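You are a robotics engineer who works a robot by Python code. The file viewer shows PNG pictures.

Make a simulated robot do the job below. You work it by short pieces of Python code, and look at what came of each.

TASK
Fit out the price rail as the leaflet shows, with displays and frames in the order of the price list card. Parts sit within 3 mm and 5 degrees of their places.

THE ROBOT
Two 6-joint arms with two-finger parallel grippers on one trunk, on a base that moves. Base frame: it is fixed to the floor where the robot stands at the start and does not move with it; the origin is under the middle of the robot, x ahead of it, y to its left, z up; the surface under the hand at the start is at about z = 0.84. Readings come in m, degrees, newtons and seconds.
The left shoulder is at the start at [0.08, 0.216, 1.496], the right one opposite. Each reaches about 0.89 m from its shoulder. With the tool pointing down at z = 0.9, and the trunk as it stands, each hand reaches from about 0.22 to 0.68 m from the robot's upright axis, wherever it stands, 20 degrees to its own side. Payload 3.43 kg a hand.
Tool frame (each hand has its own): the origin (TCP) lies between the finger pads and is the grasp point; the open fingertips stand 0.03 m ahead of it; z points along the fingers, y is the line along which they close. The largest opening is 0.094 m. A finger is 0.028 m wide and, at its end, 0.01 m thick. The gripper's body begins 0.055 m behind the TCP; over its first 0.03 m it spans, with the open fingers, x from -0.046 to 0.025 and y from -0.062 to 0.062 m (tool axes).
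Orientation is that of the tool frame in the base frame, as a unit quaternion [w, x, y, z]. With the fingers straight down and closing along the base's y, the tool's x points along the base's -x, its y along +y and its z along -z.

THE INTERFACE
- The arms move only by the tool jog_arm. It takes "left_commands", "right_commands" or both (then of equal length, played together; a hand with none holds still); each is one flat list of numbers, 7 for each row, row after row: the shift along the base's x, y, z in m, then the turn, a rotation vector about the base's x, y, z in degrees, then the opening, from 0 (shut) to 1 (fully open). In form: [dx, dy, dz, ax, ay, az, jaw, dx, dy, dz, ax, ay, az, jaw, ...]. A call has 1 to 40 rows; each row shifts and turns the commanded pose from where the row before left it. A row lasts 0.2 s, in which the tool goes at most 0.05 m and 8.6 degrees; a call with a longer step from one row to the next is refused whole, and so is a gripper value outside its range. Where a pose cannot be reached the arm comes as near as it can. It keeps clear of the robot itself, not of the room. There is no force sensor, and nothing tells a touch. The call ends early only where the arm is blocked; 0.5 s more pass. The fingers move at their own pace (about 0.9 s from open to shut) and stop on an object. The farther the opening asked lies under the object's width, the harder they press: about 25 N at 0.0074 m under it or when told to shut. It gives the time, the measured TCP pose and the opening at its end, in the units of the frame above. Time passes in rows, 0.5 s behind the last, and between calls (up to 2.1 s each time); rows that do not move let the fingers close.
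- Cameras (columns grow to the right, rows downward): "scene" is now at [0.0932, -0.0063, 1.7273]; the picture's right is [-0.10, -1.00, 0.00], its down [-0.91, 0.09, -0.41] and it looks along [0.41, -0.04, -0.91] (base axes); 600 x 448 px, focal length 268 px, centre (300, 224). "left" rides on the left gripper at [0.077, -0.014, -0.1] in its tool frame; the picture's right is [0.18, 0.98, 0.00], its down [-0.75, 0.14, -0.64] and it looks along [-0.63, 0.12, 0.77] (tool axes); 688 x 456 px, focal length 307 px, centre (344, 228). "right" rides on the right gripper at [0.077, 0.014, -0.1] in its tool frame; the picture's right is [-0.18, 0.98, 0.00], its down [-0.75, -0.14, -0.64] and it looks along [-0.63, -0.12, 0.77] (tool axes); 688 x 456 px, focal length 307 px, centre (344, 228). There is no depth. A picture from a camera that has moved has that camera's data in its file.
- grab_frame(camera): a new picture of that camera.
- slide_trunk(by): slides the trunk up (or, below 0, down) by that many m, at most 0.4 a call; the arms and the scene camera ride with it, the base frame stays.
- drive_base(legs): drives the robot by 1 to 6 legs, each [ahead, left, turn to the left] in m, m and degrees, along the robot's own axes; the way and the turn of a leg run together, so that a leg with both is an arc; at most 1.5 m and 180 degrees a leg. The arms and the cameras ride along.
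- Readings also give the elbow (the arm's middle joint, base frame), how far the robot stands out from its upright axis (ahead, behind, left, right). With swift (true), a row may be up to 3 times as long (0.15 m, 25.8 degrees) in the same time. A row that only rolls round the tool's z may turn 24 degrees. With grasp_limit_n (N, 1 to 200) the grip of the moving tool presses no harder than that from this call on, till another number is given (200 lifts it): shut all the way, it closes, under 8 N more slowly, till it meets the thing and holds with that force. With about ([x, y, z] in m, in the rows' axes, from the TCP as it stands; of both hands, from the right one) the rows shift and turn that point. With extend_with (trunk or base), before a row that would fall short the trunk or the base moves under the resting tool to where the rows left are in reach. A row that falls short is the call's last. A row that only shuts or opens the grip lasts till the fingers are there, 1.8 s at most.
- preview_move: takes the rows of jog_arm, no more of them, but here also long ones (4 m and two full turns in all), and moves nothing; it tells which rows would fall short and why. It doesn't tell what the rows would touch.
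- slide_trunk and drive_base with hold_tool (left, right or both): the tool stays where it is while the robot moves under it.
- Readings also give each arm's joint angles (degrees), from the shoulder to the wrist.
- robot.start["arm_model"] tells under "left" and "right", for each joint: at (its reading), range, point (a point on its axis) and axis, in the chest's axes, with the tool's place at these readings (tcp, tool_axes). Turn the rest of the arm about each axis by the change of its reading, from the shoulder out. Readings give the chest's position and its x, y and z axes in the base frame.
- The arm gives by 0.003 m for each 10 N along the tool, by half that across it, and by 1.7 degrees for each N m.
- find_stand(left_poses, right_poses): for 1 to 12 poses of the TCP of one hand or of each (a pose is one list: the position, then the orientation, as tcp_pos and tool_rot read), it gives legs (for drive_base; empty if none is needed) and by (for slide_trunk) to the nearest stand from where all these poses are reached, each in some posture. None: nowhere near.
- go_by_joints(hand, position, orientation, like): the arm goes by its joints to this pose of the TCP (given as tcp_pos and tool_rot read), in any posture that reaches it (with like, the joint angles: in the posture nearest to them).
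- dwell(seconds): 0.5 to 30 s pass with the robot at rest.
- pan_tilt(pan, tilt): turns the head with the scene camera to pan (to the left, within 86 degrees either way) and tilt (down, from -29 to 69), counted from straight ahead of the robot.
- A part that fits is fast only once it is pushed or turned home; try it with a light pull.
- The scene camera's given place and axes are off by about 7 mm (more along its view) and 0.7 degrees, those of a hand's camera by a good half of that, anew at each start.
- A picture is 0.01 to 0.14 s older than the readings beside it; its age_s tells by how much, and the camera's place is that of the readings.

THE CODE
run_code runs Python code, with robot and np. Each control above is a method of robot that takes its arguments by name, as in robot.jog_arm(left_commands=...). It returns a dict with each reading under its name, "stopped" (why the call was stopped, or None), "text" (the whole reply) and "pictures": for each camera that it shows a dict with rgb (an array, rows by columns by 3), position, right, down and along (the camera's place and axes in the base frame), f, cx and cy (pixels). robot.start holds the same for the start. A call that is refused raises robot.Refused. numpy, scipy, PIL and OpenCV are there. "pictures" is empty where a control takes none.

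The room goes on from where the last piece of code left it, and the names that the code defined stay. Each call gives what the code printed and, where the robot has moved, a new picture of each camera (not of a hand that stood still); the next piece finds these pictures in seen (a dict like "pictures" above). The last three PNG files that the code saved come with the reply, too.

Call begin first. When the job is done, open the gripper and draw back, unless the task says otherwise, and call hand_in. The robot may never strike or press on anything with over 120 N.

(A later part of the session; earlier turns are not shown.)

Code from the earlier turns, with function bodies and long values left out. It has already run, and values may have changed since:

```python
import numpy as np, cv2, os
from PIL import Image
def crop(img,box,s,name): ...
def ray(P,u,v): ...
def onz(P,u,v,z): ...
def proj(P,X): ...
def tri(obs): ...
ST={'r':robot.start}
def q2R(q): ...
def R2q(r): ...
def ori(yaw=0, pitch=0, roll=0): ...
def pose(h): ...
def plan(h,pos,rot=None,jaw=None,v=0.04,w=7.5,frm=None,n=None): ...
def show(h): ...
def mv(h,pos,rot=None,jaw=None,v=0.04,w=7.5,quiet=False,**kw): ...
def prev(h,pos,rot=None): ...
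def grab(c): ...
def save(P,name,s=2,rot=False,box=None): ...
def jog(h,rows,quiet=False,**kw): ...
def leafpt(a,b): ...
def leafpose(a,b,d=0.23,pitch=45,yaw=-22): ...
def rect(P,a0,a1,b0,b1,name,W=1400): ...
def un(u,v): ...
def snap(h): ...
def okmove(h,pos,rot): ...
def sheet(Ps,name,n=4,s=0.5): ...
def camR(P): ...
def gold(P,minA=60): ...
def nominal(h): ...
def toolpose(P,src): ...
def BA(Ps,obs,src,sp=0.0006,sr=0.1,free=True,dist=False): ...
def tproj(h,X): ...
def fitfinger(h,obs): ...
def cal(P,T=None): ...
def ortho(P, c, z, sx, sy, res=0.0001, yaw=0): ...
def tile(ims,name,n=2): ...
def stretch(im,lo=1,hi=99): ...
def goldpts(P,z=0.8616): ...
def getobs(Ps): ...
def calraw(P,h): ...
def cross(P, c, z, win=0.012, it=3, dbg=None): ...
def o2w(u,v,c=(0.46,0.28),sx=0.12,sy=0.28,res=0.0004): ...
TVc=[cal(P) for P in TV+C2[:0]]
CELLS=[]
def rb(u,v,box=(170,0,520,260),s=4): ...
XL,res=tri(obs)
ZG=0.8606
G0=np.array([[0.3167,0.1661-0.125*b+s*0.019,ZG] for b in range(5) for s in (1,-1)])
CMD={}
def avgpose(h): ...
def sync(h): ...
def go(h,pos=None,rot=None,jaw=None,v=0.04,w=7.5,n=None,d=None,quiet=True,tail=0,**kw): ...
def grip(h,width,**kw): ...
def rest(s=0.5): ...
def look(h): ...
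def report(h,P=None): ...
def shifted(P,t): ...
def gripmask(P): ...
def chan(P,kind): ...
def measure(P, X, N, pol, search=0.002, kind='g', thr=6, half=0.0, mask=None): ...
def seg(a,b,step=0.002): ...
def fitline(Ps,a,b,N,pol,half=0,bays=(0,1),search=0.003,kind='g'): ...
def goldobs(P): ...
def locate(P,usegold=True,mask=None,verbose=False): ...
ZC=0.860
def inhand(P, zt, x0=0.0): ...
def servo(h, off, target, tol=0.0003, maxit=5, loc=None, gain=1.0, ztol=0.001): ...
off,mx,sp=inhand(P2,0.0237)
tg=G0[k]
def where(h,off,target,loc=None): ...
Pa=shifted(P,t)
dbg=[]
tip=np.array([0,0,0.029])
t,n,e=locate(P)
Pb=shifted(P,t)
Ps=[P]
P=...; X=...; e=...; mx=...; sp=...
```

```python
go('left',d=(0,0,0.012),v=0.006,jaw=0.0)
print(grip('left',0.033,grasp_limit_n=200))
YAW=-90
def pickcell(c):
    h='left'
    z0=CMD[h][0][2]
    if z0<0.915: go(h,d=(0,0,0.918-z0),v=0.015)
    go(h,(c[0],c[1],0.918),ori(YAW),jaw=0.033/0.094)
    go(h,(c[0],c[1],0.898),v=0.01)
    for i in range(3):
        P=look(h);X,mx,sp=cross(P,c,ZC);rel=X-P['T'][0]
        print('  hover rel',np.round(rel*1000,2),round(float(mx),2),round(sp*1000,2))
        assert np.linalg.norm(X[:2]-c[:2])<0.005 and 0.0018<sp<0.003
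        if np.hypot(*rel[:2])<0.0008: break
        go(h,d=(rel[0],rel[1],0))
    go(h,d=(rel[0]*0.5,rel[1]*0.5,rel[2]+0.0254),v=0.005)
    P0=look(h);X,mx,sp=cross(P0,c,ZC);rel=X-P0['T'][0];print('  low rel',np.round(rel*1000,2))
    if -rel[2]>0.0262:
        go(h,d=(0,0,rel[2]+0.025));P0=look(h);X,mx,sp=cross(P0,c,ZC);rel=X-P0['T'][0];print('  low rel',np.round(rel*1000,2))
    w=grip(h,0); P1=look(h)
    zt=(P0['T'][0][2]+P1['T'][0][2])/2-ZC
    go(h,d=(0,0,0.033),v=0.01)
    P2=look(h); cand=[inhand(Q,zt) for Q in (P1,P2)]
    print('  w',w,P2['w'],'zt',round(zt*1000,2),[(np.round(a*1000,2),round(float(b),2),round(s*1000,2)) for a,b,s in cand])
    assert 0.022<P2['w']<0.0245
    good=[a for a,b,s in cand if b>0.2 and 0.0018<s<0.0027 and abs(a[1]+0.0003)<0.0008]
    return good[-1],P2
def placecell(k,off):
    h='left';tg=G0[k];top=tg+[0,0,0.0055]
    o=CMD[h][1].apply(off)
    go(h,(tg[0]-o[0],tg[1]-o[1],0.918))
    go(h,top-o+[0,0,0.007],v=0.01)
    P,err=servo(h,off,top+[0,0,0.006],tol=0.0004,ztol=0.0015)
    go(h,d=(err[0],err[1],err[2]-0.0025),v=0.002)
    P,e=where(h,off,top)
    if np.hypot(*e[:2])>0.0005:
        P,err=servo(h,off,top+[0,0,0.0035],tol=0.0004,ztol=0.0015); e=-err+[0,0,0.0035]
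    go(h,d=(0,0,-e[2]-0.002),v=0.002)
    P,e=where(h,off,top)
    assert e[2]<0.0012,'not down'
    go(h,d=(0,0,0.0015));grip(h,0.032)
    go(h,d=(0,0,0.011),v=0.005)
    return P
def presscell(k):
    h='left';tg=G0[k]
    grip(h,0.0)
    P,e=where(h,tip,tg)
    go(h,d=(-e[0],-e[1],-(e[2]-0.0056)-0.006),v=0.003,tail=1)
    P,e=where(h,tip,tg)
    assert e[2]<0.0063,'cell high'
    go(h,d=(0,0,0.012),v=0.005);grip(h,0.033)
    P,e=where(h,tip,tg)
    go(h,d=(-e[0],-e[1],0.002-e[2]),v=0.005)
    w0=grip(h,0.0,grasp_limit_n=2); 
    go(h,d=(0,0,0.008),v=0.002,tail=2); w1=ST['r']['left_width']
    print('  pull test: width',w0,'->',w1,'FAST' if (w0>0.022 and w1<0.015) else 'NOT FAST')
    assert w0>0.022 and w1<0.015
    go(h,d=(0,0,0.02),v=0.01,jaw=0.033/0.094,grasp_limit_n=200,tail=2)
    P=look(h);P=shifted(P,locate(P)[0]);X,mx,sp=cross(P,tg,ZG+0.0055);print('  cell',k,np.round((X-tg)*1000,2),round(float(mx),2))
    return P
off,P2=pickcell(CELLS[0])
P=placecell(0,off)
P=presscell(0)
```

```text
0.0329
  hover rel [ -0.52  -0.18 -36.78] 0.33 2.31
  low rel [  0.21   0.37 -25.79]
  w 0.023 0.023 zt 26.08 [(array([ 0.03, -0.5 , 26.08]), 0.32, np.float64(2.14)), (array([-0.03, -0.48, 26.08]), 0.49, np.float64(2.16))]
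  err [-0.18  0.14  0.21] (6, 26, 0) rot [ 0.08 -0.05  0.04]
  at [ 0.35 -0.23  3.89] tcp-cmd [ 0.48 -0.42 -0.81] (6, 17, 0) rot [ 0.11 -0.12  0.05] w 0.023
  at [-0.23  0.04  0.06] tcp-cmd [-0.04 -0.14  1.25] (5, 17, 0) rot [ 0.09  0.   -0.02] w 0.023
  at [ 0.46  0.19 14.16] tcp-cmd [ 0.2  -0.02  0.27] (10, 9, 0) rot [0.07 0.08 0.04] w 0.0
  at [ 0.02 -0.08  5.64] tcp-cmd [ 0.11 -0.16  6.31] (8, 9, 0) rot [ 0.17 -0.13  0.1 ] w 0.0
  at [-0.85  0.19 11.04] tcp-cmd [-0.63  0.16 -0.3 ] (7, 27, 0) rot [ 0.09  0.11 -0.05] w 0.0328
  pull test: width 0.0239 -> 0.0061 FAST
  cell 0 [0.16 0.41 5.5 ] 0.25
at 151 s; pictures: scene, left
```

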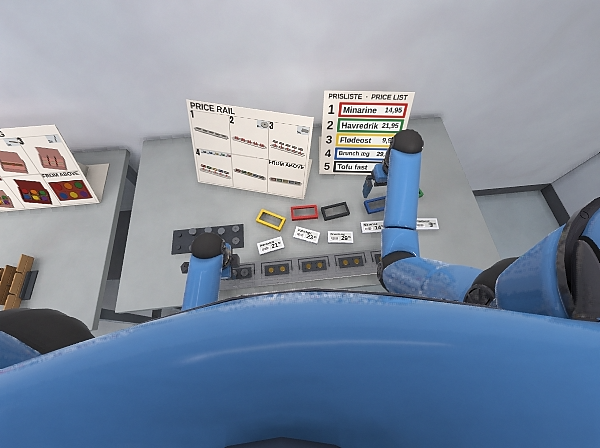

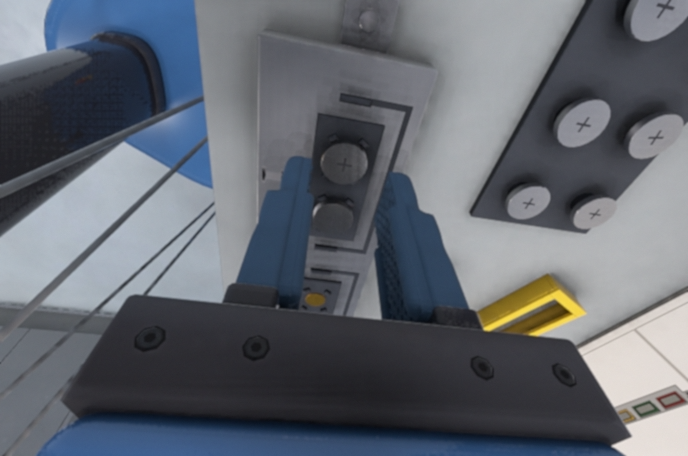

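```python
for ci,k in ((1,3),(2,2)):
    print('cell',ci,'->',k)
    off,P2=pickcell(CELLS[ci]); P=placecell(k,off); P=presscell(k)
```

```text
cell 1 -> 3
  hover rel [  0.     0.17 -37.32] 0.42 2.21
  low rel [  0.48  -0.33 -26.47]
  low rel [  0.19  -0.45 -24.74]
  w 0.0231 0.023 zt 24.62 [(array([-1.06, -0.3 , 24.62]), 0.57, np.float64(2.13)), (array([-1.  , -0.41, 24.62]), 0.53, np.float64(2.13))]
  err [ 0.38 -0.14 -0.29] (19, 17, 1) rot [ 0.1  -0.02  0.09]
  err [ 0.05  0.18 -0.34] (19, 16, 1) rot [ 0.09 -0.04  0.09]
  at [0.06 0.3  2.81] tcp-cmd [-0.42  0.24 -1.07] (17, 17, 1) rot [ 0.03 -0.1   0.09] w 0.023
  at [ 0.03  0.18 -0.86] tcp-cmd [-0.43  0.1   0.07] (17, 17, 1) rot [ 0.08 -0.08  0.12] w 0.023
  at [ 0.79  0.54 11.46] tcp-cmd [-0.15 -0.54 -1.23] (22, 9, 1) rot [ 0.09 -0.2   0.09] w 0.0002
  at [-0.18  0.55  5.43] tcp-cmd [-0.39  0.03  4.6 ] (21, 9, 1) rot [ 0.06 -0.31 -0.02] w 0.0002
  at [-0.25  0.52 11.72] tcp-cmd [-0.38 -0.01 -1.11] (30, 23, 2) rot [ 0.08 -0.18 -0.04] w 0.033
  pull test: width 0.0239 -> 0.0239 NOT FAST
Traceback (most recent call last):
  File "code31", line 4, in <module>
    off,P2=pickcell(CELLS[ci]); P=placecell(k,off); P=presscell(k)
                                                      ~~~~~~~~~^^^
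  File "code30", line 58, in presscell
    assert w0>0.022 and w1<0.015
           ^^^^^^^^^^^^^^^^^^^^^
AssertionError
at 174 s; pictures: scene, left
```

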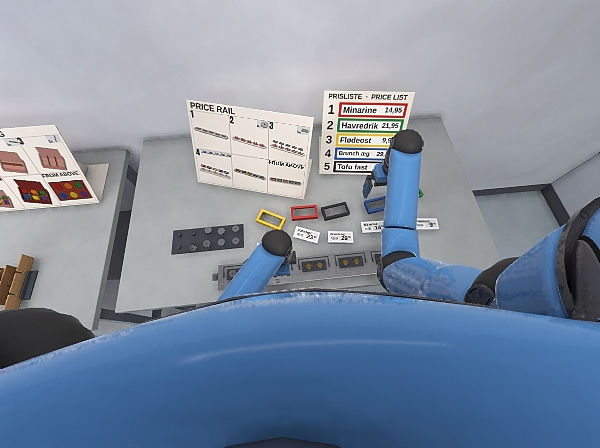

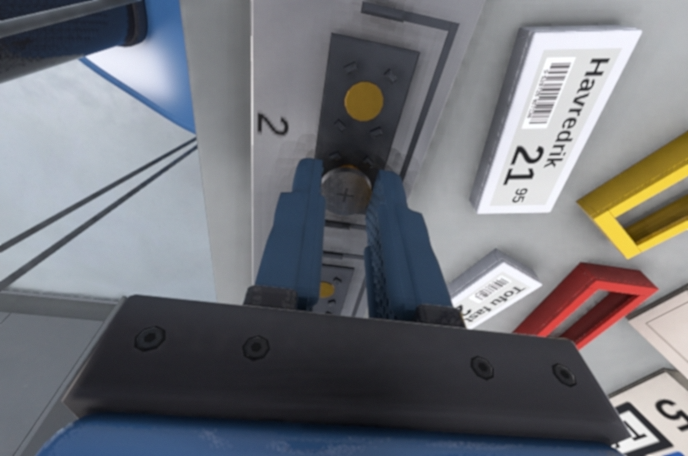

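```python
k=3;tg=G0[k];top=tg+[0,0,0.0055]
P,e=where('left',tip,tg)
print(inhand(P,0.0255))
save(P,'a.png',6,False,(270,120,430,260))
go('left',d=(0,0,-0.004),v=0.002);P,e=where('left',tip,tg)
go('left',d=(0,0,-0.004),v=0.002);P,e=where('left',tip,tg)
X,mx,sp=cross(P,tg,ZG+0.0055);print('cell',(X-tg)*1000,mx,sp)
save(P,'b.png',6,False,(270,120,430,260))
```

```text
at [-0.5   0.01 10.34] tcp-cmd [-0.82 -0.02 -0.77] (22, 16, 1) rot [ 0.1  -0.07  0.  ] w 0.0239
(array([-0.0005, -0.0006,  0.0255]), np.float32(0.2806306), np.float64(0.0020765258487562403))
  at [-0.17  0.03  6.86] tcp-cmd [-0.49  0.01 -0.25] (19, 16, 1) rot [ 0.09 -0.06  0.01] w 0.0239
  at [-0.58 -0.1   3.27] tcp-cmd [-0.92 -0.13  0.16] (18, 15, 1) rot [ 0.11 -0.1   0.03] w 0.0239
cell [-1.1161 -1.3086  5.5   ] 0.26396218 0.0022025893919375055
at 175 s; pictures: scene, left, a.png, b.png
```

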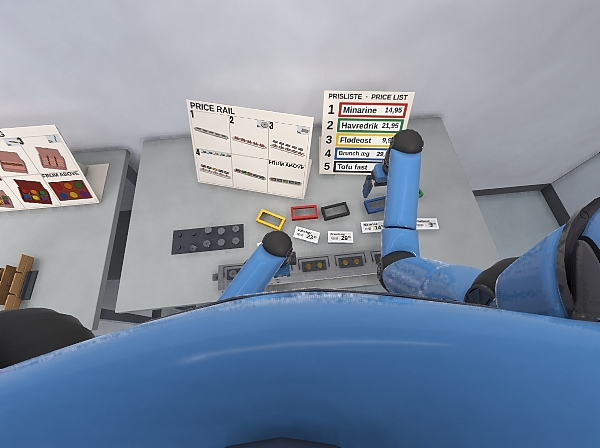

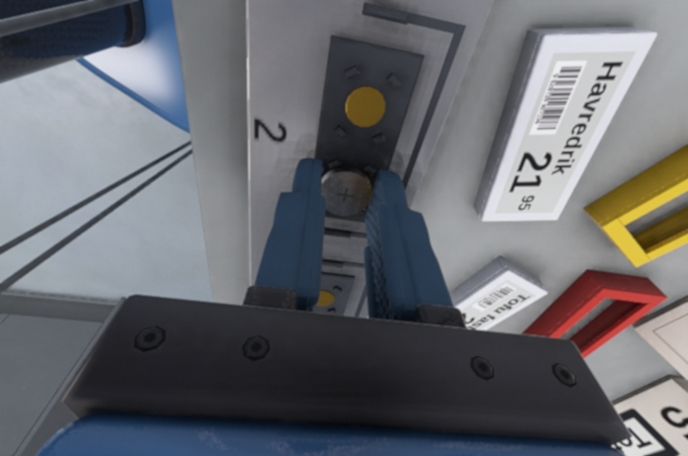

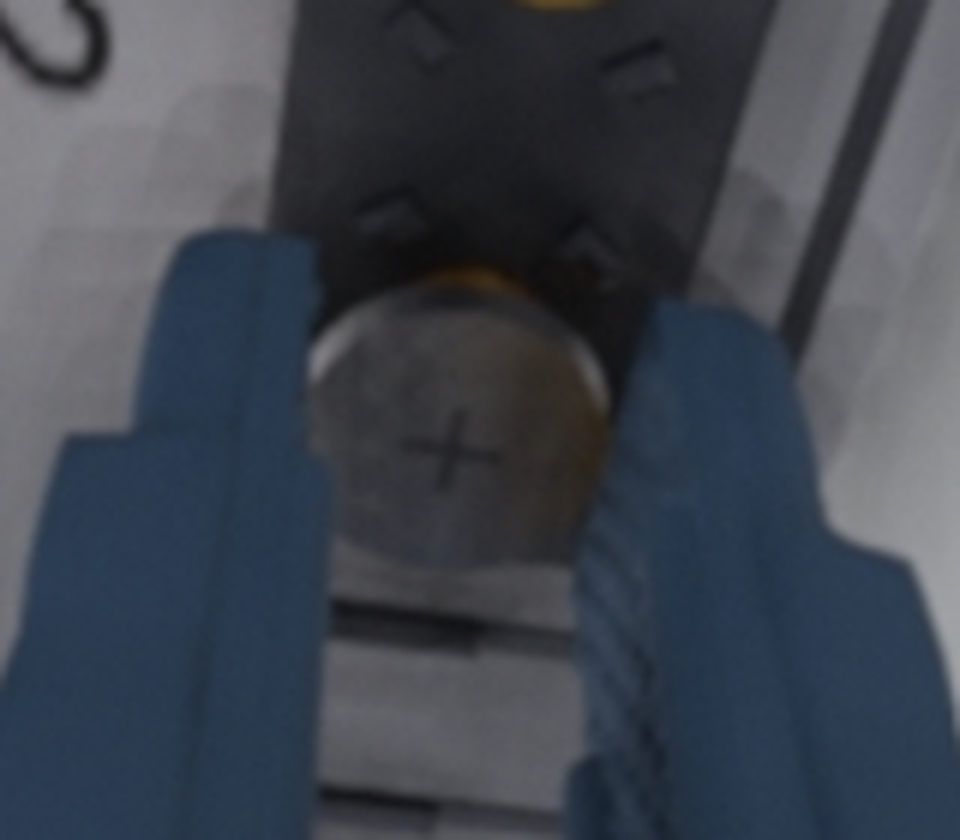

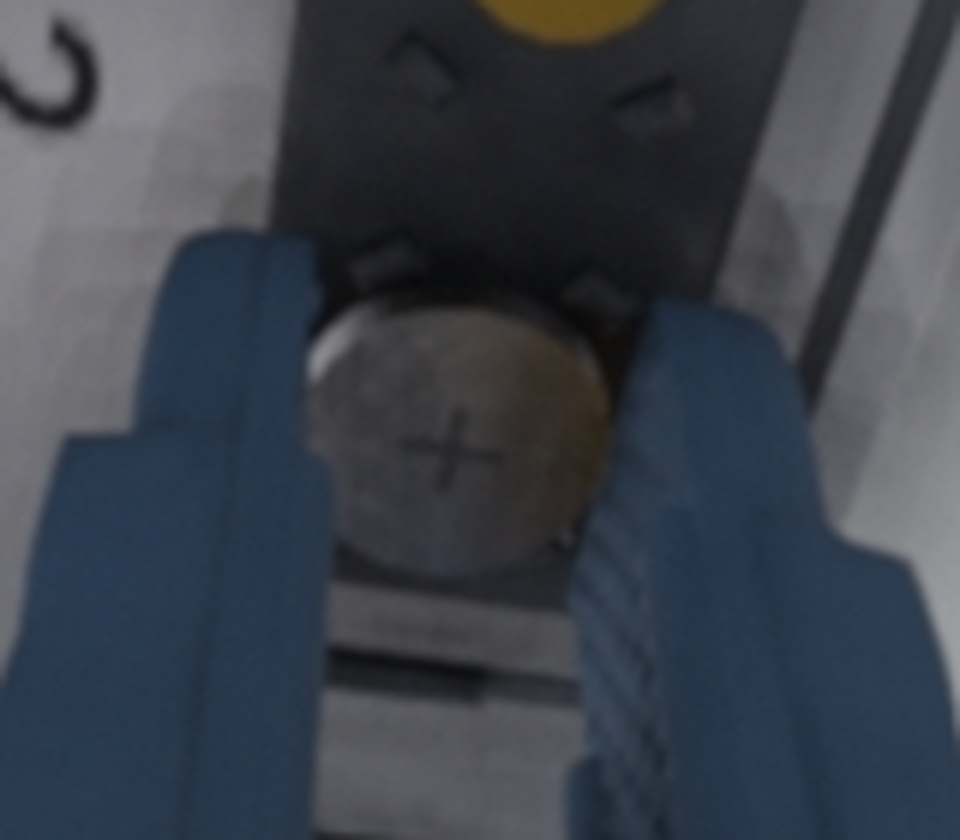

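```python
go('left',d=(0.0008,0,0.004),v=0.002)
print(grip('left',0.0,grasp_limit_n=200)); rest()
P=look('left');off,mx,sp=inhand(P,0.0248);print(off,mx,sp)
def placecell2(k,off):
    h='left';tg=G0[k];top=tg+[0,0,0.0055]
    P,err=servo(h,off,top+[0,0,0.006],tol=0.0004,ztol=0.0015)
    go(h,d=(err[0],err[1],err[2]-0.0025),v=0.002)
    P,e=where(h,off,top)
    if np.hypot(*e[:2])>0.0005:
        P,err=servo(h,off,top+[0,0,0.0035],tol=0.0004,ztol=0.0015); e=-err+[0,0,0.0035]
    go(h,d=(0,0,-e[2]-0.004),v=0.002,tail=2)
    P,e=where(h,off,top)
    assert e[2]<0.0012,'not down'
    go(h,d=(0,0,0.003));grip(h,0.032)
    go(h,d=(0,0,0.011),v=0.005)
    return P
def placecell(k,off):
    h='left';tg=G0[k];top=tg+[0,0,0.0055]
    o=CMD[h][1].apply(off)
    go(h,(tg[0]-o[0],tg[1]-o[1],0.918))
    go(h,top-o+[0,0,0.007],v=0.01)
    return placecell2(k,off)
def presscell(k,depth=0.0085):
    h='left';tg=G0[k]
    grip(h,0.0)
    P,e=where(h,tip,tg)
    go(h,d=(-e[0],-e[1],-(e[2]-0.0056)-depth),v=0.003,tail=4)
    P,e=where(h,tip,tg)
    assert e[2]<0.0063,'cell high'
    go(h,d=(0,0,depth+0.006),v=0.005);grip(h,0.033)
    P,e=where(h,tip,tg)
    X,mx,sp=cross(P,tg,ZG+0.0055);print('  cell',k,np.round((X-tg)*1000,2),round(float(mx),2))
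    go(h,d=(-e[0],-e[1],0.002-e[2]),v=0.005)
    w0=grip(h,0.0,grasp_limit_n=2); 
    go(h,d=(0,0,0.008),v=0.002,tail=2); w1=ST['r']['left_width']
    print('  pull test: width',w0,'->',w1,'FAST' if (w0>0.022 and w1<0.015) else 'NOT FAST')
    assert w0>0.022 and w1<0.015
    go(h,d=(0,0,0.02),v=0.01,jaw=0.033/0.094,grasp_limit_n=200,tail=2)
    P=look(h);P=shifted(P,locate(P)[0]);X,mx,sp=cross(P,tg,ZG+0.0055);print('  cell',k,np.round((X-tg)*1000,2),round(float(mx),2))
    return P
P=placecell2(3,off);P=presscell(3)
```

```text
0.023
[ 0.0001 -0.0007  0.0248] 0.27151027 0.00224528011024512
  err [-0.01  0.03  1.01] (19, 17, 1) rot [ 0.1  -0.05 -0.01]
  at [ 0.14 -0.05  3.57] tcp-cmd [-0.24 -0.24 -0.76] (19, 17, 1) rot [ 0.1  -0.06  0.09] w 0.023
  at [-0.23  0.54  0.6 ] tcp-cmd [-0.6   0.34  3.85] (17, 17, 1) rot [ 0.11 -0.03 -0.06] w 0.023
  at [ 1.17  0.28 10.66] tcp-cmd [ 0.08  0.22 -1.4 ] (22, 9, 1) rot [ 0.11 -0.    0.02] w 0.0
  at [ 0.26 -0.52  5.45] tcp-cmd [ 0.22 -0.36  6.95] (21, 9, 1) rot [ 0.21 -0.25  0.03] w 0.0
  at [-0.37 -0.44 12.11] tcp-cmd [-0.28 -0.25 -0.89] (30, 22, 2) rot [ 0.15  0.   -0.03] w 0.0331
  cell 3 [0.27 0.52 5.5 ] 0.28
  pull test: width 0.024 -> 0.024 NOT FAST
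Traceback (most recent call last):
  File "code33", line 42, in <module>
    P=placecell2(3,off);P=presscell(3)
                          ~~~~~~~~~^^^
  File "code33", line 38, in presscell
    assert w0>0.022 and w1<0.015
           ^^^^^^^^^^^^^^^^^^^^^
AssertionError
at 192 s; pictures: scene, left
```

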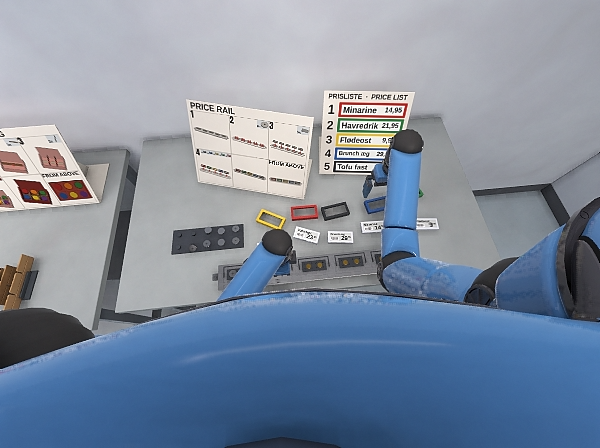

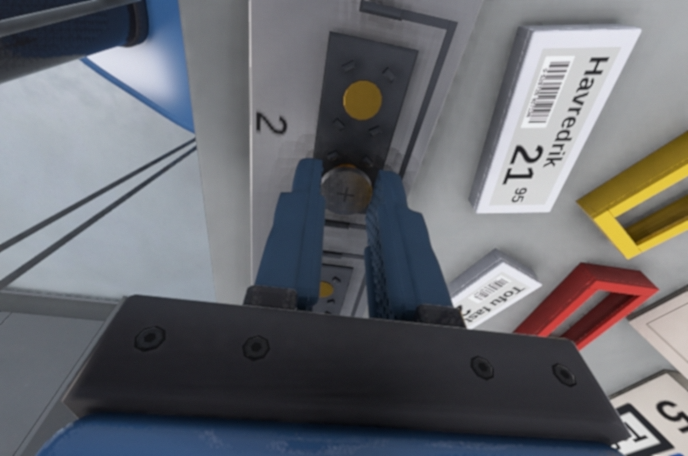

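```python
print(grip('left',0.0,grasp_limit_n=200)); rest()
P=look('left');off,mx,sp=inhand(P,0.0248);print(off,mx,sp)
P=placecell2(3,off)
h='left';tg=G0[3]
P,e=where(h,tip,tg);X,mx,sp=cross(P,tg,ZG+0.0055);print('  cell',np.round((X-tg)*1000,2),round(float(mx),2));Ps=[P]
grip(h,0.0)
P,e=where(h,tip,tg)
go(h,d=(-e[0],-e[1],-(e[2]-0.0056)-0.002),v=0.002);P,e=where(h,tip,tg)
for i in range(4):
    go(h,d=(0,0,-0.002),v=0.002);P,e=where(h,tip,tg)
go(h,d=(0,0,0.016),v=0.003);grip(h,0.033)
P,e=where(h,tip,tg);X,mx,sp=cross(P,tg,ZG+0.0055);print('  cell',np.round((X-tg)*1000,2),round(float(mx),2));Ps.append(P)
go(h,d=(-e[0],-e[1],0.002-e[2]),v=0.003)
P,e=where(h,tip,tg);X,mx,sp=cross(P,tg,ZG+0.0055);print('  cell',np.round((X-tg)*1000,2),round(float(mx),2));Ps.append(P)
print(grip(h,0.0,grasp_limit_n=1));rest()
P,e=where(h,tip,tg);X,mx,sp=cross(P,tg,ZG+0.0055);print('  cell',np.round((X-tg)*1000,2),round(float(mx),2));Ps.append(P)
for i in range(2):
    go(h,d=(0,0,0.0012),v=0.002)
    P,e=where(h,tip,tg);X,mx,sp=cross(P,tg,ZG+0.0055);print('  cell',np.round((X-tg)*1000,2),round(float(mx),2));Ps.append(P)
tile([stretch(ortho(Q,tg,ZG+0.0055,0.04,0.045,0.0001)) for Q in Ps],'a.png',3)
```

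```text
0.0231
[ 0.0004 -0.0004  0.0248] 0.26147065 0.002288821900514264
  err [ 0.02 -0.01 -2.89] (21, 16, 1) rot [0.22 0.09 0.03]
  err [-0.16  0.06  0.51] (19, 16, 1) rot [0.22 0.13 0.  ]
  at [-0.59 -0.1   4.3 ] tcp-cmd [-0.29 -0.79 -0.41] (18, 15, 1) rot [ 0.2   0.05 -0.05] w 0.0231
  err [ 0.58  0.11 -0.77] (18, 15, 1) rot [ 0.2   0.05 -0.05]
  err [-0.13 -0.4   0.32] (18, 17, 1) rot [0.13 0.12 0.05]
  err [-0.09 -0.23  0.23] (18, 17, 1) rot [0.22 0.13 0.05]
  at [0.04 0.22 0.32] tcp-cmd [-0.19 -0.17  3.33] (17, 17, 1) rot [ 0.19 -0.12  0.03] w 0.0231
  at [ 0.48 -0.2  11.96] tcp-cmd [-0.12 -0.21 -0.33] (30, 23, 2) rot [ 0.19  0.01 -0.03] w 0.032
  cell [0.36 0.11 5.5 ] 0.27
  at [ 0.74 -0.29 11.19] tcp-cmd [ 0.15 -0.31 -1.1 ] (22, 9, 1) rot [ 0.2   0.02 -0.03] w 0.0
  at [ 0.34 -0.35  5.44] tcp-cmd [ 0.43 -0.61  0.74] (21, 9, 1) rot [ 0.09 -0.09 -0.  ] w 0.0
  at [ 0.35 -0.36  5.4 ] tcp-cmd [ 0.39 -0.6   2.7 ] (21, 9, 1) rot [ 0.05 -0.21 -0.01] w 0.0
  at [ 0.34 -0.38  5.34] tcp-cmd [ 0.36 -0.66  4.64] (21, 9, 1) rot [ 0.14 -0.24 -0.01] w 0.0
  at [ 0.34 -0.39  5.34] tcp-cmd [ 0.35 -0.73  6.64] (21, 9, 1) rot [ 0.25 -0.26 -0.  ] w 0.0
  at [ 0.35 -0.41  5.34] tcp-cmd [ 0.33 -0.71  8.64] (21, 9, 1) rot [ 0.18 -0.31 -0.02] w 0.0
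  at [ 0.01 -0.32 12.71] tcp-cmd [ 0.14 -0.66  0.01] (30, 23, 2) rot [ 0.26 -0.02 -0.01] w 0.0333
  cell [0.25 0.25 5.5 ] 0.26
  at [-0.49  0.85  1.5 ] tcp-cmd [-0.34  0.22 -0.49] (24, 23, 2) rot [ 0.18  0.01 -0.01] w 0.0333
  cell [0.69 0.45 5.5 ] 0.29
0.0242
  at [0.39 0.72 1.78] tcp-cmd [ 0.5   0.27 -0.21] (17, 17, 1) rot [-0.14 -0.08 -0.04] w 0.0236
  cell [-0.14  0.    5.5 ] 0.27
  at [-0.51  0.83  2.25] tcp-cmd [-0.38  0.36 -0.95] (17, 15, 1) rot [-0.13 -0.02 -0.01] w 0.0239
  cell [-0.94 -0.25  5.5 ] 0.26
  at [-0.67  0.78  3.58] tcp-cmd [-0.52  0.3  -0.82] (17, 15, 1) rot [-0.1  -0.   -0.05] w 0.0239
  cell [-1.   -1.28  5.5 ] 0.26
at 208 s; pictures: scene, left, a.png
```

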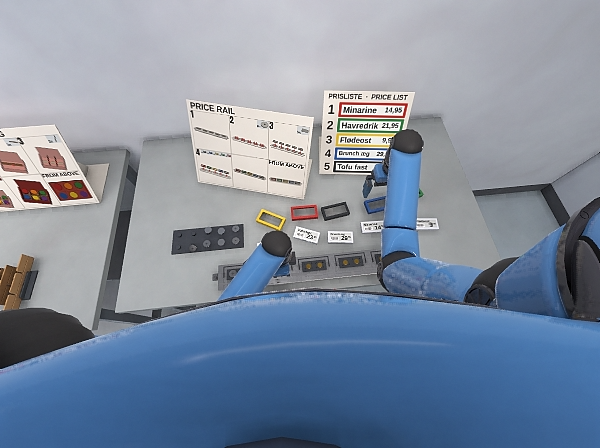

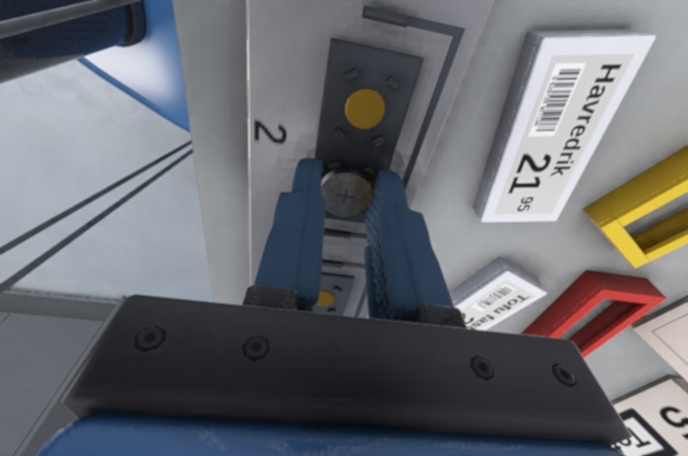

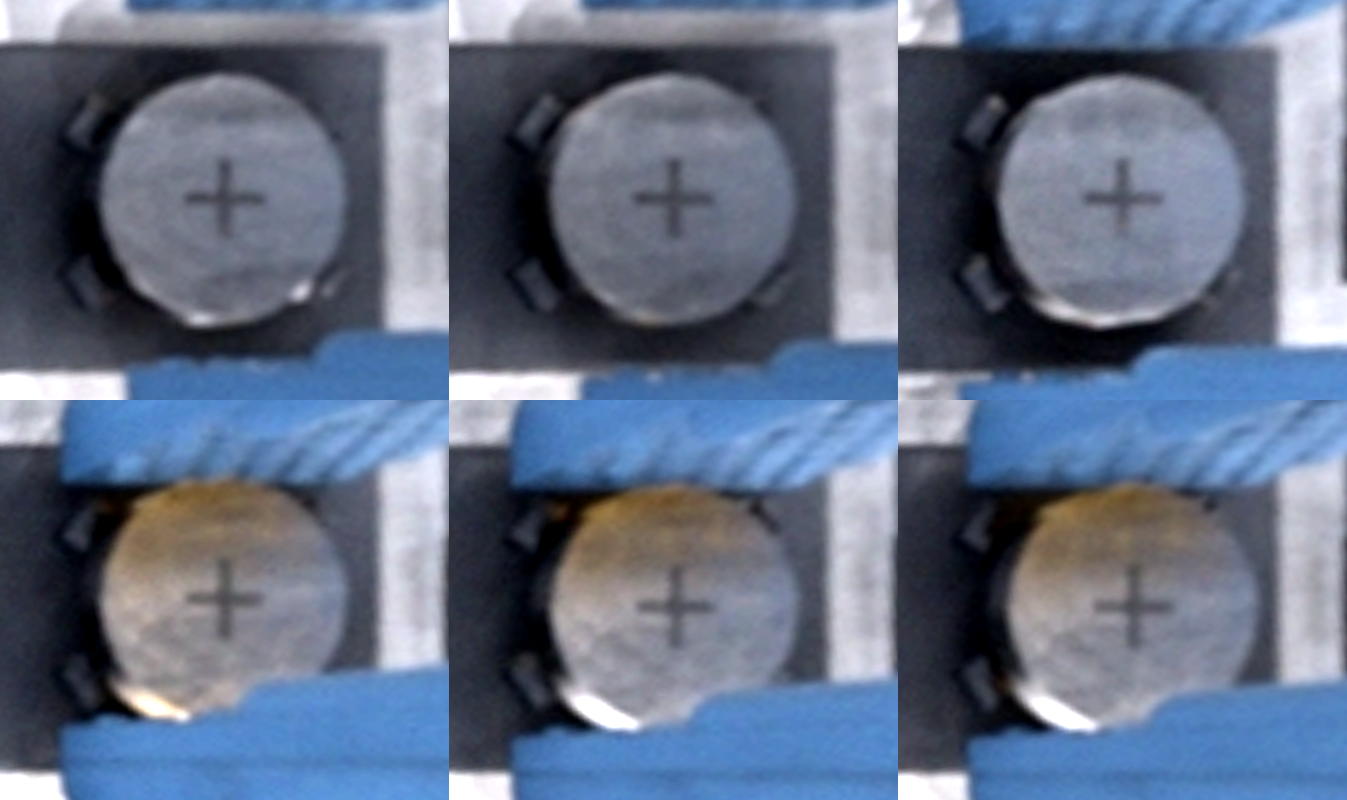

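```python
def cross(P,c,z,it=2,dbg=None,ang=False):
    c=np.array(c[:2],float); res=0.0002
    for k in range(it):
        im=ortho(P,c,z,0.03,0.03,res); g=cv2.GaussianBlur(im.astype(np.float32).mean(-1),(0,0),1.0)
        bg=cv2.morphologyEx(g,cv2.MORPH_CLOSE,cv2.getStructuringElement(cv2.MORPH_ELLIPSE,(15,15)))
        d=(bg-g)/np.maximum(bg,1)
        n=g.shape[0]; a=(n/2-np.arange(n)-0.5)*res; A,B=np.meshgrid(a,a,indexing='ij'); rr=np.hypot(A,B)
        dd=(d-cv2.GaussianBlur(d,(0,0),6)).astype(np.float32); best=(-1,)
        for th in np.radians(np.arange(0,90,5)):
            u=A[50:100,50:100]*np.cos(th)+B[50:100,50:100]*np.sin(th); v=-A[50:100,50:100]*np.sin(th)+B[50:100,50:100]*np.cos(th)
            T=np.maximum(np.exp(-(u/0.0005)**2/2)*(np.abs(v)<0.004),np.exp(-(v/0.0005)**2/2)*(np.abs(u)<0.004)).astype(np.float32)
            r=cv2.matchTemplate(dd,T,cv2.TM_CCOEFF_NORMED)[:100,:100]; r=r*(rr[25:125,25:125]<(0.005 if k==0 else 0.0015))
            i,j=np.unravel_index(r.argmax(),r.shape)
            if r[i,j]>best[0]: best=(r[i,j],A[i+25,j+25]+res/2,B[i+25,j+25]+res/2,th)
        q,x0,y0,th=best
        for m_ in range(4):
            u=(A-x0)*np.cos(th)+(B-y0)*np.sin(th); v=-(A-x0)*np.sin(th)+(B-y0)*np.cos(th); sh=[]
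            for al,tr in ((u,v),(v,u)):
                for s in (1,-1):
                    m=(s*al>0.0012)&(s*al<0.0038)&(np.abs(tr)<0.0011); w=np.clip(d-0.45*np.percentile(d[m],90),0,None)*m
                    sh.append((w*tr).sum()/max(w.sum(),1e-9))
            dv=(sh[0]+sh[1])/2;du=(sh[2]+sh[3])/2
            x0+=du*np.cos(th)-dv*np.sin(th);y0+=du*np.sin(th)+dv*np.cos(th); th+=((sh[0]-sh[1])-(sh[2]-sh[3]))/4/0.0025
        c=c+[x0,y0]
    if ang: return np.array([c[0],c[1],z]),q,np.degrees(th)
    return np.array([c[0],c[1],z]),q,0.0022
for Q in Ps+[Pa,Pb]:
    t_=G0[3] if any(Q is a for a in Ps) else G0[1]
    X,q,th=cross(Q,t_,ZG+0.0055,ang=True);print(np.round((X-t_)*1000,2),round(float(q),2),round(th,1))
go('left',d=(0.0007,0,0.004),v=0.002)
print(grip('left',0.0,grasp_limit_n=200)); rest()
P=look('left');off,mx,sp=inhand(P,0.0251);print(off,mx,sp)
P=placecell2(3,off)
def checkcell(k,P=None):
    if P is None: P=look('left');P=shifted(P,locate(P)[0])
    X,q,th=cross(P,G0[k],ZG+0.0055,ang=True);print('  cell',k,np.round((X-G0[k])[:2]*1000,2),'q',round(float(q),2),'ang',round(th,1)); return P
def presscell(k,depth=0.006):
    h='left';tg=G0[k]
    checkcell(k)
    grip(h,0.0)
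    P,e=where(h,tip,tg)
    go(h,d=(-e[0],-e[1],-(e[2]-0.0055)-depth),v=0.003,tail=3)
    P,e=where(h,tip,tg)
    assert e[2]<0.0063,'cell high'
    go(h,d=(0,0,depth+0.008),v=0.005);grip(h,0.033)
    return checkcell(k)
P=presscell(3)
```

```text
[ 0.13 -0.01  5.5 ] 0.8 -0.7
[ 0.1  -0.05  5.5 ] 0.81 -0.6
[0.13 0.02 5.5 ] 0.8 -0.5
[ 0.08 -0.1   5.5 ] 0.8 -1.2
[-0.7  -0.27  5.5 ] 0.79 -0.8
[-0.71 -1.18  5.5 ] 0.8 -0.7
[ 0.06 -0.01  5.5 ] 0.81 84.4
[-0.01 -0.    5.5 ] 0.77 83.8
0.0233
[-0.0007 -0.0004  0.0251] 0.78719866 0.0022
  err [ 0.61 -0.08 -0.31] (19, 15, 1) rot [-0.09 -0.01  0.  ]
  err [-0.51  0.06  0.  ] (20, 17, 1) rot [-0.12 -0.01 -0.01]
  err [ 0.2  -0.04  0.38] (19, 16, 1) rot [-0.1  -0.02 -0.  ]
  at [ 0.11 -0.1   3.44] tcp-cmd [-0.32  0.18 -0.93] (19, 17, 1) rot [-0.14  0.01  0.02] w 0.0234
  at [ 0.06  0.02 -0.01] tcp-cmd [-0.38  0.29  3.06] (17, 17, 1) rot [-0.13 -0.02 -0.  ] w 0.0233
  cell 3 [ 0.11 -0.  ] q 0.8 ang -0.5
  at [ 0.66  0.53 11.86] tcp-cmd [-0.19  0.12 -0.67] (22, 9, 1) rot [-0.12  0.01  0.  ] w 0.0
  at [0.14 0.44 5.37] tcp-cmd [-0.13  0.44  5.2 ] (21, 9, 1) rot [ 0.11 -0.14  0.07] w 0.0
  cell 3 [0.15 0.03] q 0.81 ang -1.0
at 220 s; pictures: scene, left
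```

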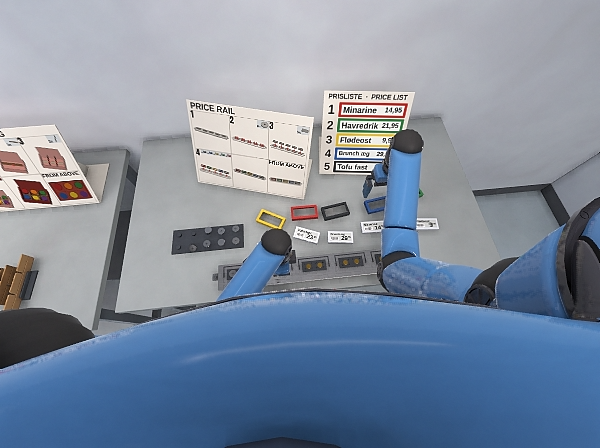

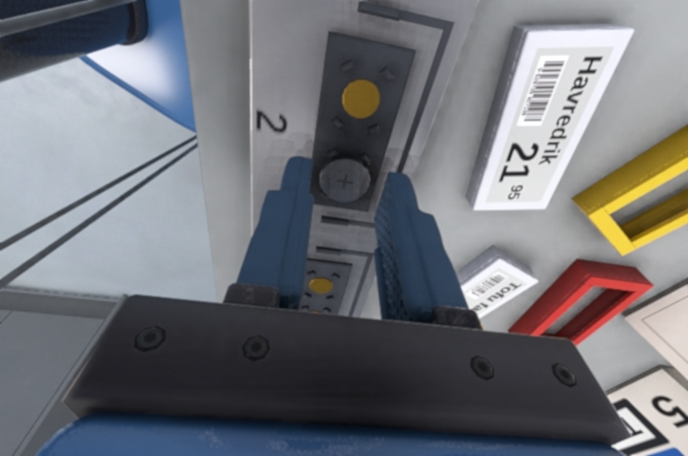

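```python
def pickcell(c):
    h='left'
    z0=CMD[h][0][2]
    if z0<0.915: go(h,d=(0,0,0.918-z0),v=0.015)
    go(h,(c[0],c[1],0.918),ori(YAW),jaw=0.033/0.094)
    go(h,(c[0],c[1],0.898),v=0.01)
    for i in range(3):
        P=look(h);X,mx,sp=cross(P,c,ZC);rel=X-P['T'][0]
        print('  hover rel',np.round(rel*1000,2),round(float(mx),2))
        assert np.linalg.norm(X[:2]-c[:2])<0.005 and mx>0.5
        if np.hypot(*rel[:2])<0.0008: break
        go(h,d=(rel[0],rel[1],0))
    go(h,d=(rel[0]*0.5,rel[1]*0.5,rel[2]+0.0254),v=0.005)
    P0=look(h);X,mx,sp=cross(P0,c,ZC);rel=X-P0['T'][0];print('  low rel',np.round(rel*1000,2))
    if -rel[2]>0.0262:
        go(h,d=(0,0,rel[2]+0.0252));P0=look(h);X,mx,sp=cross(P0,c,ZC);rel=X-P0['T'][0];print('  low rel',np.round(rel*1000,2))
    w=grip(h,0); P1=look(h)
    zt=(P0['T'][0][2]+P1['T'][0][2])/2-ZC
    go(h,d=(0,0,0.033),v=0.01)
    P2=look(h); cand=[inhand(Q,zt) for Q in (P1,P2)]
    print('  w',w,P2['w'],'zt',round(zt*1000,2),[(np.round(a*1000,2),round(float(b),2)) for a,b,s in cand])
    assert 0.022<P2['w']<0.0245
    good=[a for a,b,s in cand if b>0.55 and abs(a[1]+0.0003)<0.0008]
    return good[-1],P2
for ci,k in ((2,2),(6,5)):
    print('cell',ci,'->',k)
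    off,P2=pickcell(CELLS[ci]); P=placecell(k,off); P=presscell(k)
```

```text
cell 2 -> 2
  hover rel [ -0.54  -0.02 -37.23] 0.83
  low rel [  0.38  -0.38 -25.39]
  w 0.0231 0.0231 zt 25.63 [(array([-0.71, -0.28, 25.63]), 0.83), (array([-0.71, -0.28, 25.63]), 0.83)]
  err [-0.16  0.81  0.15] (12, 35, 0) rot [-0.2  -0.    0.01]
  err [ 0.56 -0.35 -0.18] (12, 34, 0) rot [-0.15  0.02  0.01]
  err [ 0.44 -0.28 -0.28] (12, 35, 0) rot [-0.14  0.02  0.01]
  err [-0.75 -0.07 -0.15] (12, 36, 0) rot [-0.12 -0.03  0.01]
  err [ 0.43 -0.17  0.37] (12, 32, 0) rot [-0.12  0.05  0.03]
  err [ 0.4  -0.17 -0.31] (12, 35, 0) rot [-0.11  0.03 -0.01]
  at [-0.03 -0.56  3.63] tcp-cmd [-0.97 -0.26 -0.47] (12, 26, 0) rot [-0.15 -0.02  0.01] w 0.0231
  err [ 0.04  0.55 -0.14] (12, 26, 0) rot [-0.15 -0.02  0.01]
  err [-0.1   0.65 -0.09] (12, 26, 0) rot [-0.15 -0.02  0.01]
  err [-0.44 -0.24  0.07] (11, 27, 0) rot [-0.12  0.05  0.04]
  err [-0.39 -0.3   0.19] (11, 26, 0) rot [-0.11  0.05  0.04]
  err [ 0.67 -0.45 -0.63] (11, 26, 0) rot [-0.1   0.01 -0.01]
  err [-0.6   0.58  0.19] (11, 26, 0) rot [-0.12  0.06  0.03]
  at [ 0.12 -0.38 -0.56] tcp-cmd [-0.61 -0.32  3.26] (11, 26, 0) rot [-0.08 -0.06 -0.02] w 0.0231
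  cell 2 [ 0.04 -0.09] q 0.82 ang 79.4
  at [ 0.27  0.21 11.76] tcp-cmd [-0.69 -0.42 -0.55] (16, 18, 0) rot [-0.11  0.06 -0.02] w 0.0002
  at [0.71 0.01 5.91] tcp-cmd [-0.15 -0.45  5.86] (15, 18, 0) rot [-0.03 -0.28  0.06] w 0.0002
  cell 2 [ 0.02 -0.01] q 0.82 ang 79.1
cell 6 -> 5
  hover rel [  0.98   0.28 -37.16] 0.84
  hover rel [ -0.22  -0.93 -37.34] 0.84
  hover rel [ -0.63  -0.06 -37.82] 0.84
  low rel [  0.07   0.31 -24.51]
  w 0.0228 0.0228 zt 24.41 [(array([ 0.08, -0.37, 24.41]), 0.81), (array([ 0.08, -0.34, 24.41]), 0.83)]
  err [-0.1   0.74 -0.1 ] (19, 16, 1) rot [-0.05 -0.04  0.02]
  err [ 0.73 -0.73  0.56] (18, 15, 1) rot [-0.09 -0.01  0.05]
  err [-0.22  0.64 -0.29] (20, 16, 1) rot [-0.04 -0.03  0.01]
  err [ 0.4  -0.52  0.13] (19, 15, 1) rot [-0.09  0.03  0.09]
  err [-0.68  0.75 -0.76] (22, 17, 1) rot [-0.11 -0.02  0.02]
  err [ 0.13 -0.52  0.77] (19, 17, 1) rot [-0.1  -0.04  0.04]
  at [ 0.19 -0.88  4.15] tcp-cmd [-0.08 -1.19 -0.66] (18, 16, 1) rot [-0.09 -0.05 -0.04] w 0.0228
  err [-0.19  0.88 -0.65] (18, 15, 1) rot [-0.09 -0.05 -0.04]
  err [ 1.01 -0.8  -0.13] (18, 15, 1) rot [-0.06 -0.    0.05]
  err [-0.58  0.99  0.18] (18, 17, 1) rot [-0.06 -0.01  0.01]
  err [ 0.67 -0.86  0.22] (18, 15, 1) rot [-0.05 -0.03 -0.  ]
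  err [-0.64  0.5  -0.64] (19, 17, 1) rot [-0.08 -0.02  0.02]
  err [ 0.16 -0.52  0.83] (18, 16, 1) rot [-0.07 -0.02  0.05]
  at [ 0.21 -0.1  -0.26] tcp-cmd [-0.37 -1.1   2.62] (17, 17, 1) rot [-0.14 -0.14 -0.03] w 0.0228
  cell 5 [0.14 0.02] q 0.8 ang 0.5
  at [ 0.44 -0.48 10.54] tcp-cmd [-0.49 -1.45 -1.49] (22, 9, 1) rot [-0.01 -0.13 -0.  ] w 0.0
  at [0.07 0.25 5.32] tcp-cmd [-0.43 -1.2   4.33] (21, 9, 1) rot [-0.02 -0.15 -0.02] w 0.0
  cell 5 [ 0.11 -0.02] q 0.82 ang -0.2
at 268 s; pictures: scene, left
```

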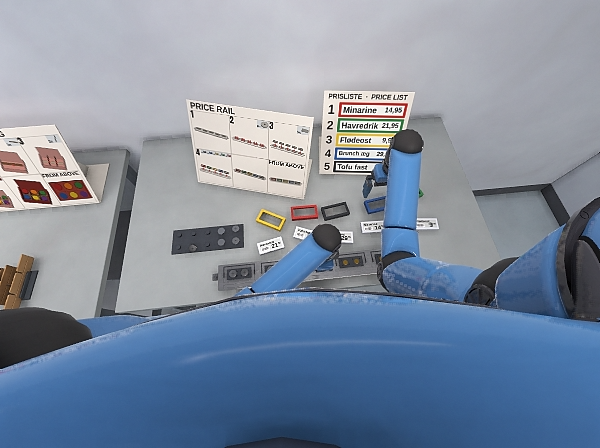

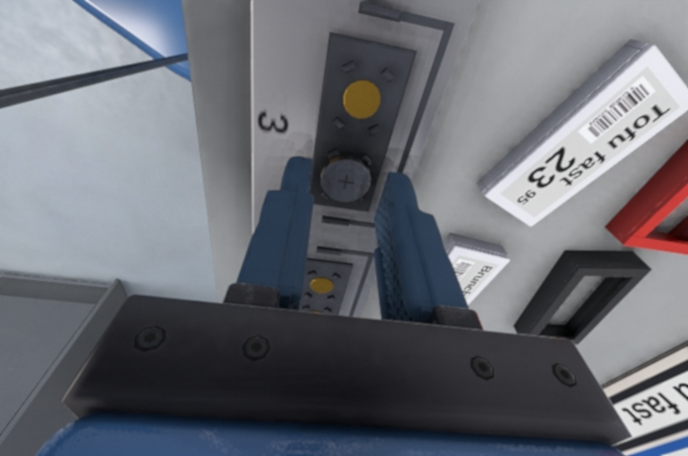

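```python
def overlay(P,polys,box,s=6,col=(255,0,0)):
    x0,y0,x1,y1=[int(a) for a in box]; x0=max(x0,0);y0=max(y0,0)
    im=np.zeros((int(box[3])-int(box[1]),int(box[2])-int(box[0]),3),np.uint8); sub=np.asarray(P['rgb'])[y0:y1,x0:x1]; im[:sub.shape[0],:sub.shape[1]]=sub
    im=cv2.resize(stretch(im),None,fx=s,fy=s,interpolation=cv2.INTER_CUBIC)
    for X in polys:
        uv=(proj(P,X)-[x0,y0])*s-0.5
        cv2.polylines(im,[np.round(uv*16).astype(np.int32)],False,col,1,cv2.LINE_AA,4)
    return im
def circ(c,n,r=0.01225):
    n=np.array(n,float);a=np.cross(n,[0,1,0]);a/=np.linalg.norm(a);b=np.cross(n,a);t=np.linspace(0,2*np.pi,60)
    return c+r*(np.cos(t)[:,None]*a+np.sin(t)[:,None]*b)
nL=np.array([-np.sin(np.radians(45)),0,np.cos(np.radians(45))])
ims=[]
for P in (TVc[5],TVc[4],TVc[1],TVc[2],TVc[6],TVc[3]):
    uv=proj(P,XL); ims.append(overlay(P,[circ(XL,nL),circ(XL-nL*0.005,nL)],(uv[0]-45,uv[1]-45,uv[0]+45,uv[1]+45),5))
tile(ims,'a.png',3)
go('left',d=(0,0,0.025),v=0.015)
go('left',(0.39,0.30,0.93),ori(-45))
roL=ori(0,45)
tL=XL-roL.apply([0.0035,0,0.025])
go('left',tL+nL*0.04+[0,0,0.01],roL)
go('left',tL+nL*0.025,v=0.01)
P=look('left');uv=proj(P,XL)
Image.fromarray(overlay(P,[circ(XL,nL),circ(XL-nL*0.005,nL)],(uv[0]-70,uv[1]-60,uv[0]+70,uv[1]+60),7)).save('b.png')
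print(P['T'][0]-CMD['left'][0],P['position'])
```

```text
Traceback (most recent call last):
  File "code37", line 17, in <module>
    tile(ims,'a.png',3)
    ~~~~^^^^^^^^^^^^^^^
  File "code16", line 16, in tile
    Image.fromarray(np.vstack([np.hstack(ims[i:i+n]) for i in range(0,len(ims),n)])).save(name)
                               ~~~~~~~~~^^^^^^^^^^^^
ValueError: all the input array dimensions except for the concatenation axis must match exactly, but along dimension 0, the array at index 0 has size 445 and the array at index 2 has size 450
at 268 s; pictures: none, as the robot has not moved
```

```python
def tile(ims,name,n=2):
    H=max(i.shape[0] for i in ims);W=max(i.shape[1] for i in ims)
    ims=[np.pad(i,((0,H-i.shape[0]),(0,W-i.shape[1]),(0,0))) for i in ims]
    while len(ims)%n: ims.append(np.zeros_like(ims[0]))
    Image.fromarray(np.vstack([np.hstack(ims[i:i+n]) for i in range(0,len(ims),n)])).save(name)
tile(ims,'a.png',3)
go('left',d=(0,0,0.025),v=0.015)
go('left',(0.39,0.30,0.93),ori(-45))
roL=ori(0,45)
tL=XL-roL.apply([0.0035,0,0.025])
go('left',tL+nL*0.04+[0,0,0.01],roL)
go('left',tL+nL*0.025,v=0.01)
P=look('left');uv=proj(P,XL)
Image.fromarray(overlay(P,[circ(XL,nL),circ(XL-nL*0.005,nL)],(uv[0]-70,uv[1]-60,uv[0]+70,uv[1]+60),7)).save('b.png')
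print(P['T'][0]-CMD['left'][0],P['position'])
```

```text
STOPPED None ["left hand out of reach, approached as far as the arm can: row 6 (row 6: the arm would meet the robot's body; short by 0.002 m and 3.0 degrees)"]
Traceback (most recent call last):
  File "code38", line 12, in <module>
    go('left',tL+nL*0.04+[0,0,0.01],roL)
    ~~^^^^^^^^^^^^^^^^^^^^^^^^^^^^^^^^^^
  File "code20", line 17, in go
    if r.get('bad'): sync(h); raise RuntimeError('move fell short: '+str(r['stopped']))
                              ^^^^^^^^^^^^^^^^^^^^^^^^^^^^^^^^^^^^^^^^^^^^^^^^^^^^^^^^^
RuntimeError: move fell short: None
at 273 s; pictures: scene, left, a.png
```

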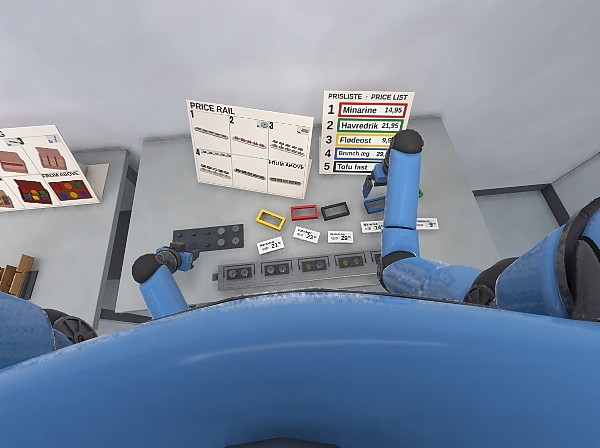

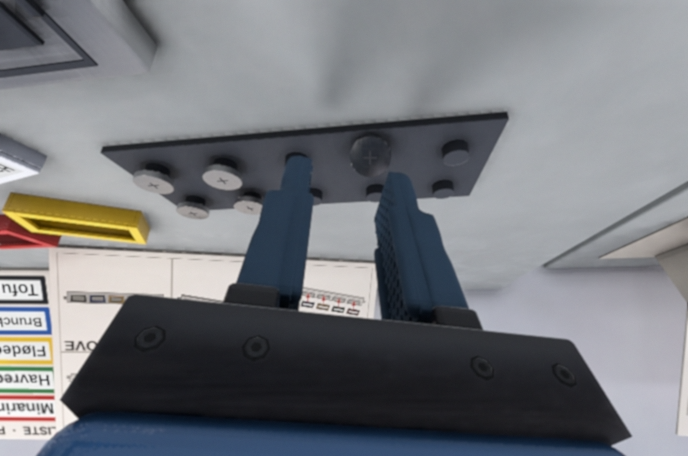

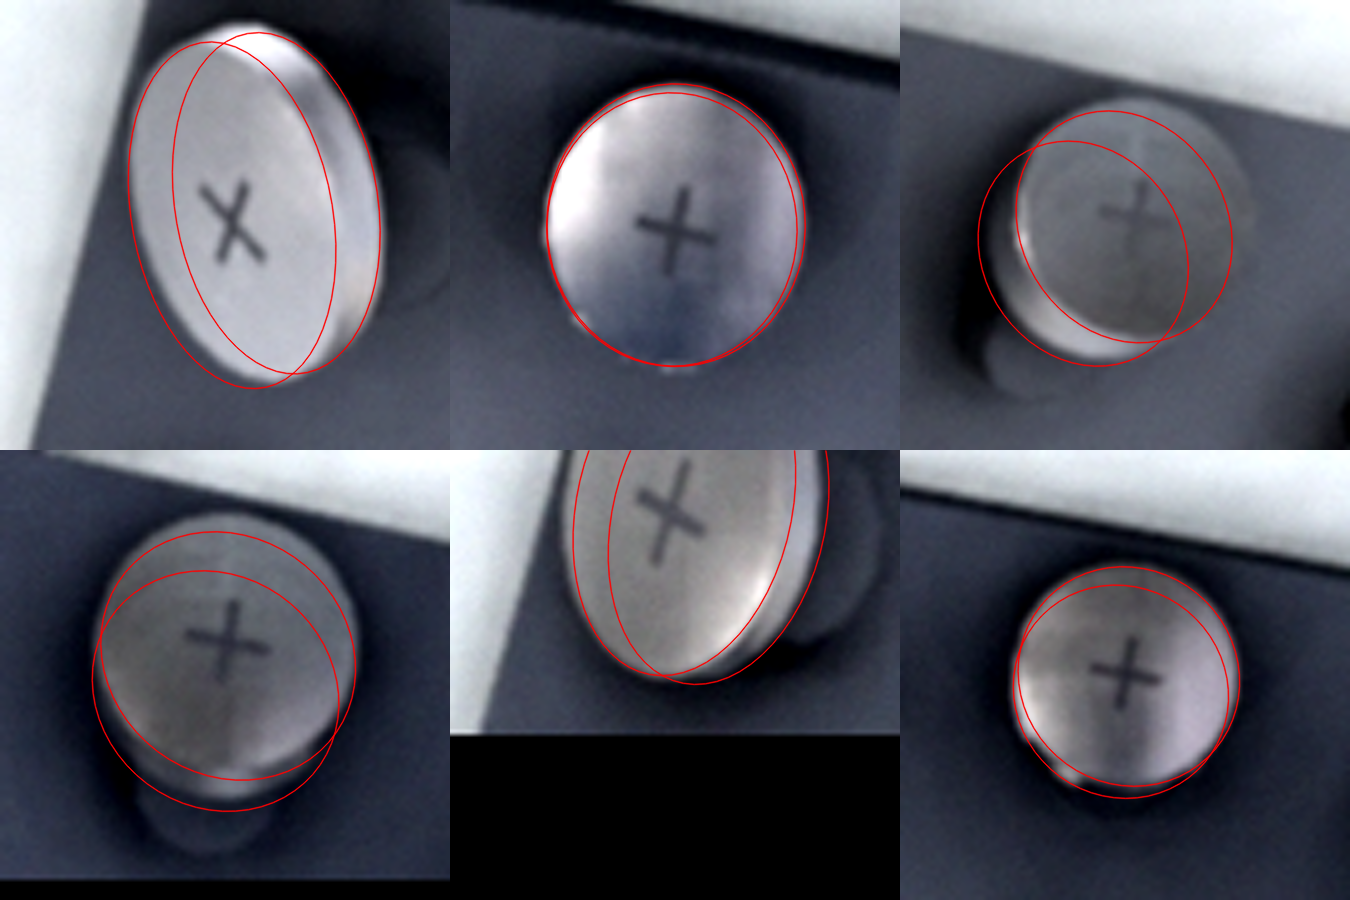

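```python
Plean=look('left')
go('left',(0.42,0.30,0.96),ori(0,10))
Ss=[]
for pan,tilt in ((-80,65),(-45,55),(80,65),(-85,30)):
    ST['r']=robot.pan_tilt(pan=pan,tilt=tilt); Ss.append(grab('scene'))
ST['r']=robot.pan_tilt(pan=-5,tilt=65)
tile([np.asarray(S['rgb']) for S in Ss],'a.png')
poses=[[*tL,*R2q(roL)],[*(tL+nL*0.04),*R2q(roL)]]+[[*G0[k][:2],z,*R2q(ori(-90))] for k in (4,9) for z in (0.885,0.92)]+[[*CELLS[3][:2],0.885,*R2q(ori(-90))]]
print(robot.find_stand(left_poses=[[float(a) for a in q] for q in poses])['text'])
```

```text
legs: [[0.0, -0.225, 0.0]]
by: -0.1
at 285 s; pictures: scene, left, a.png
```

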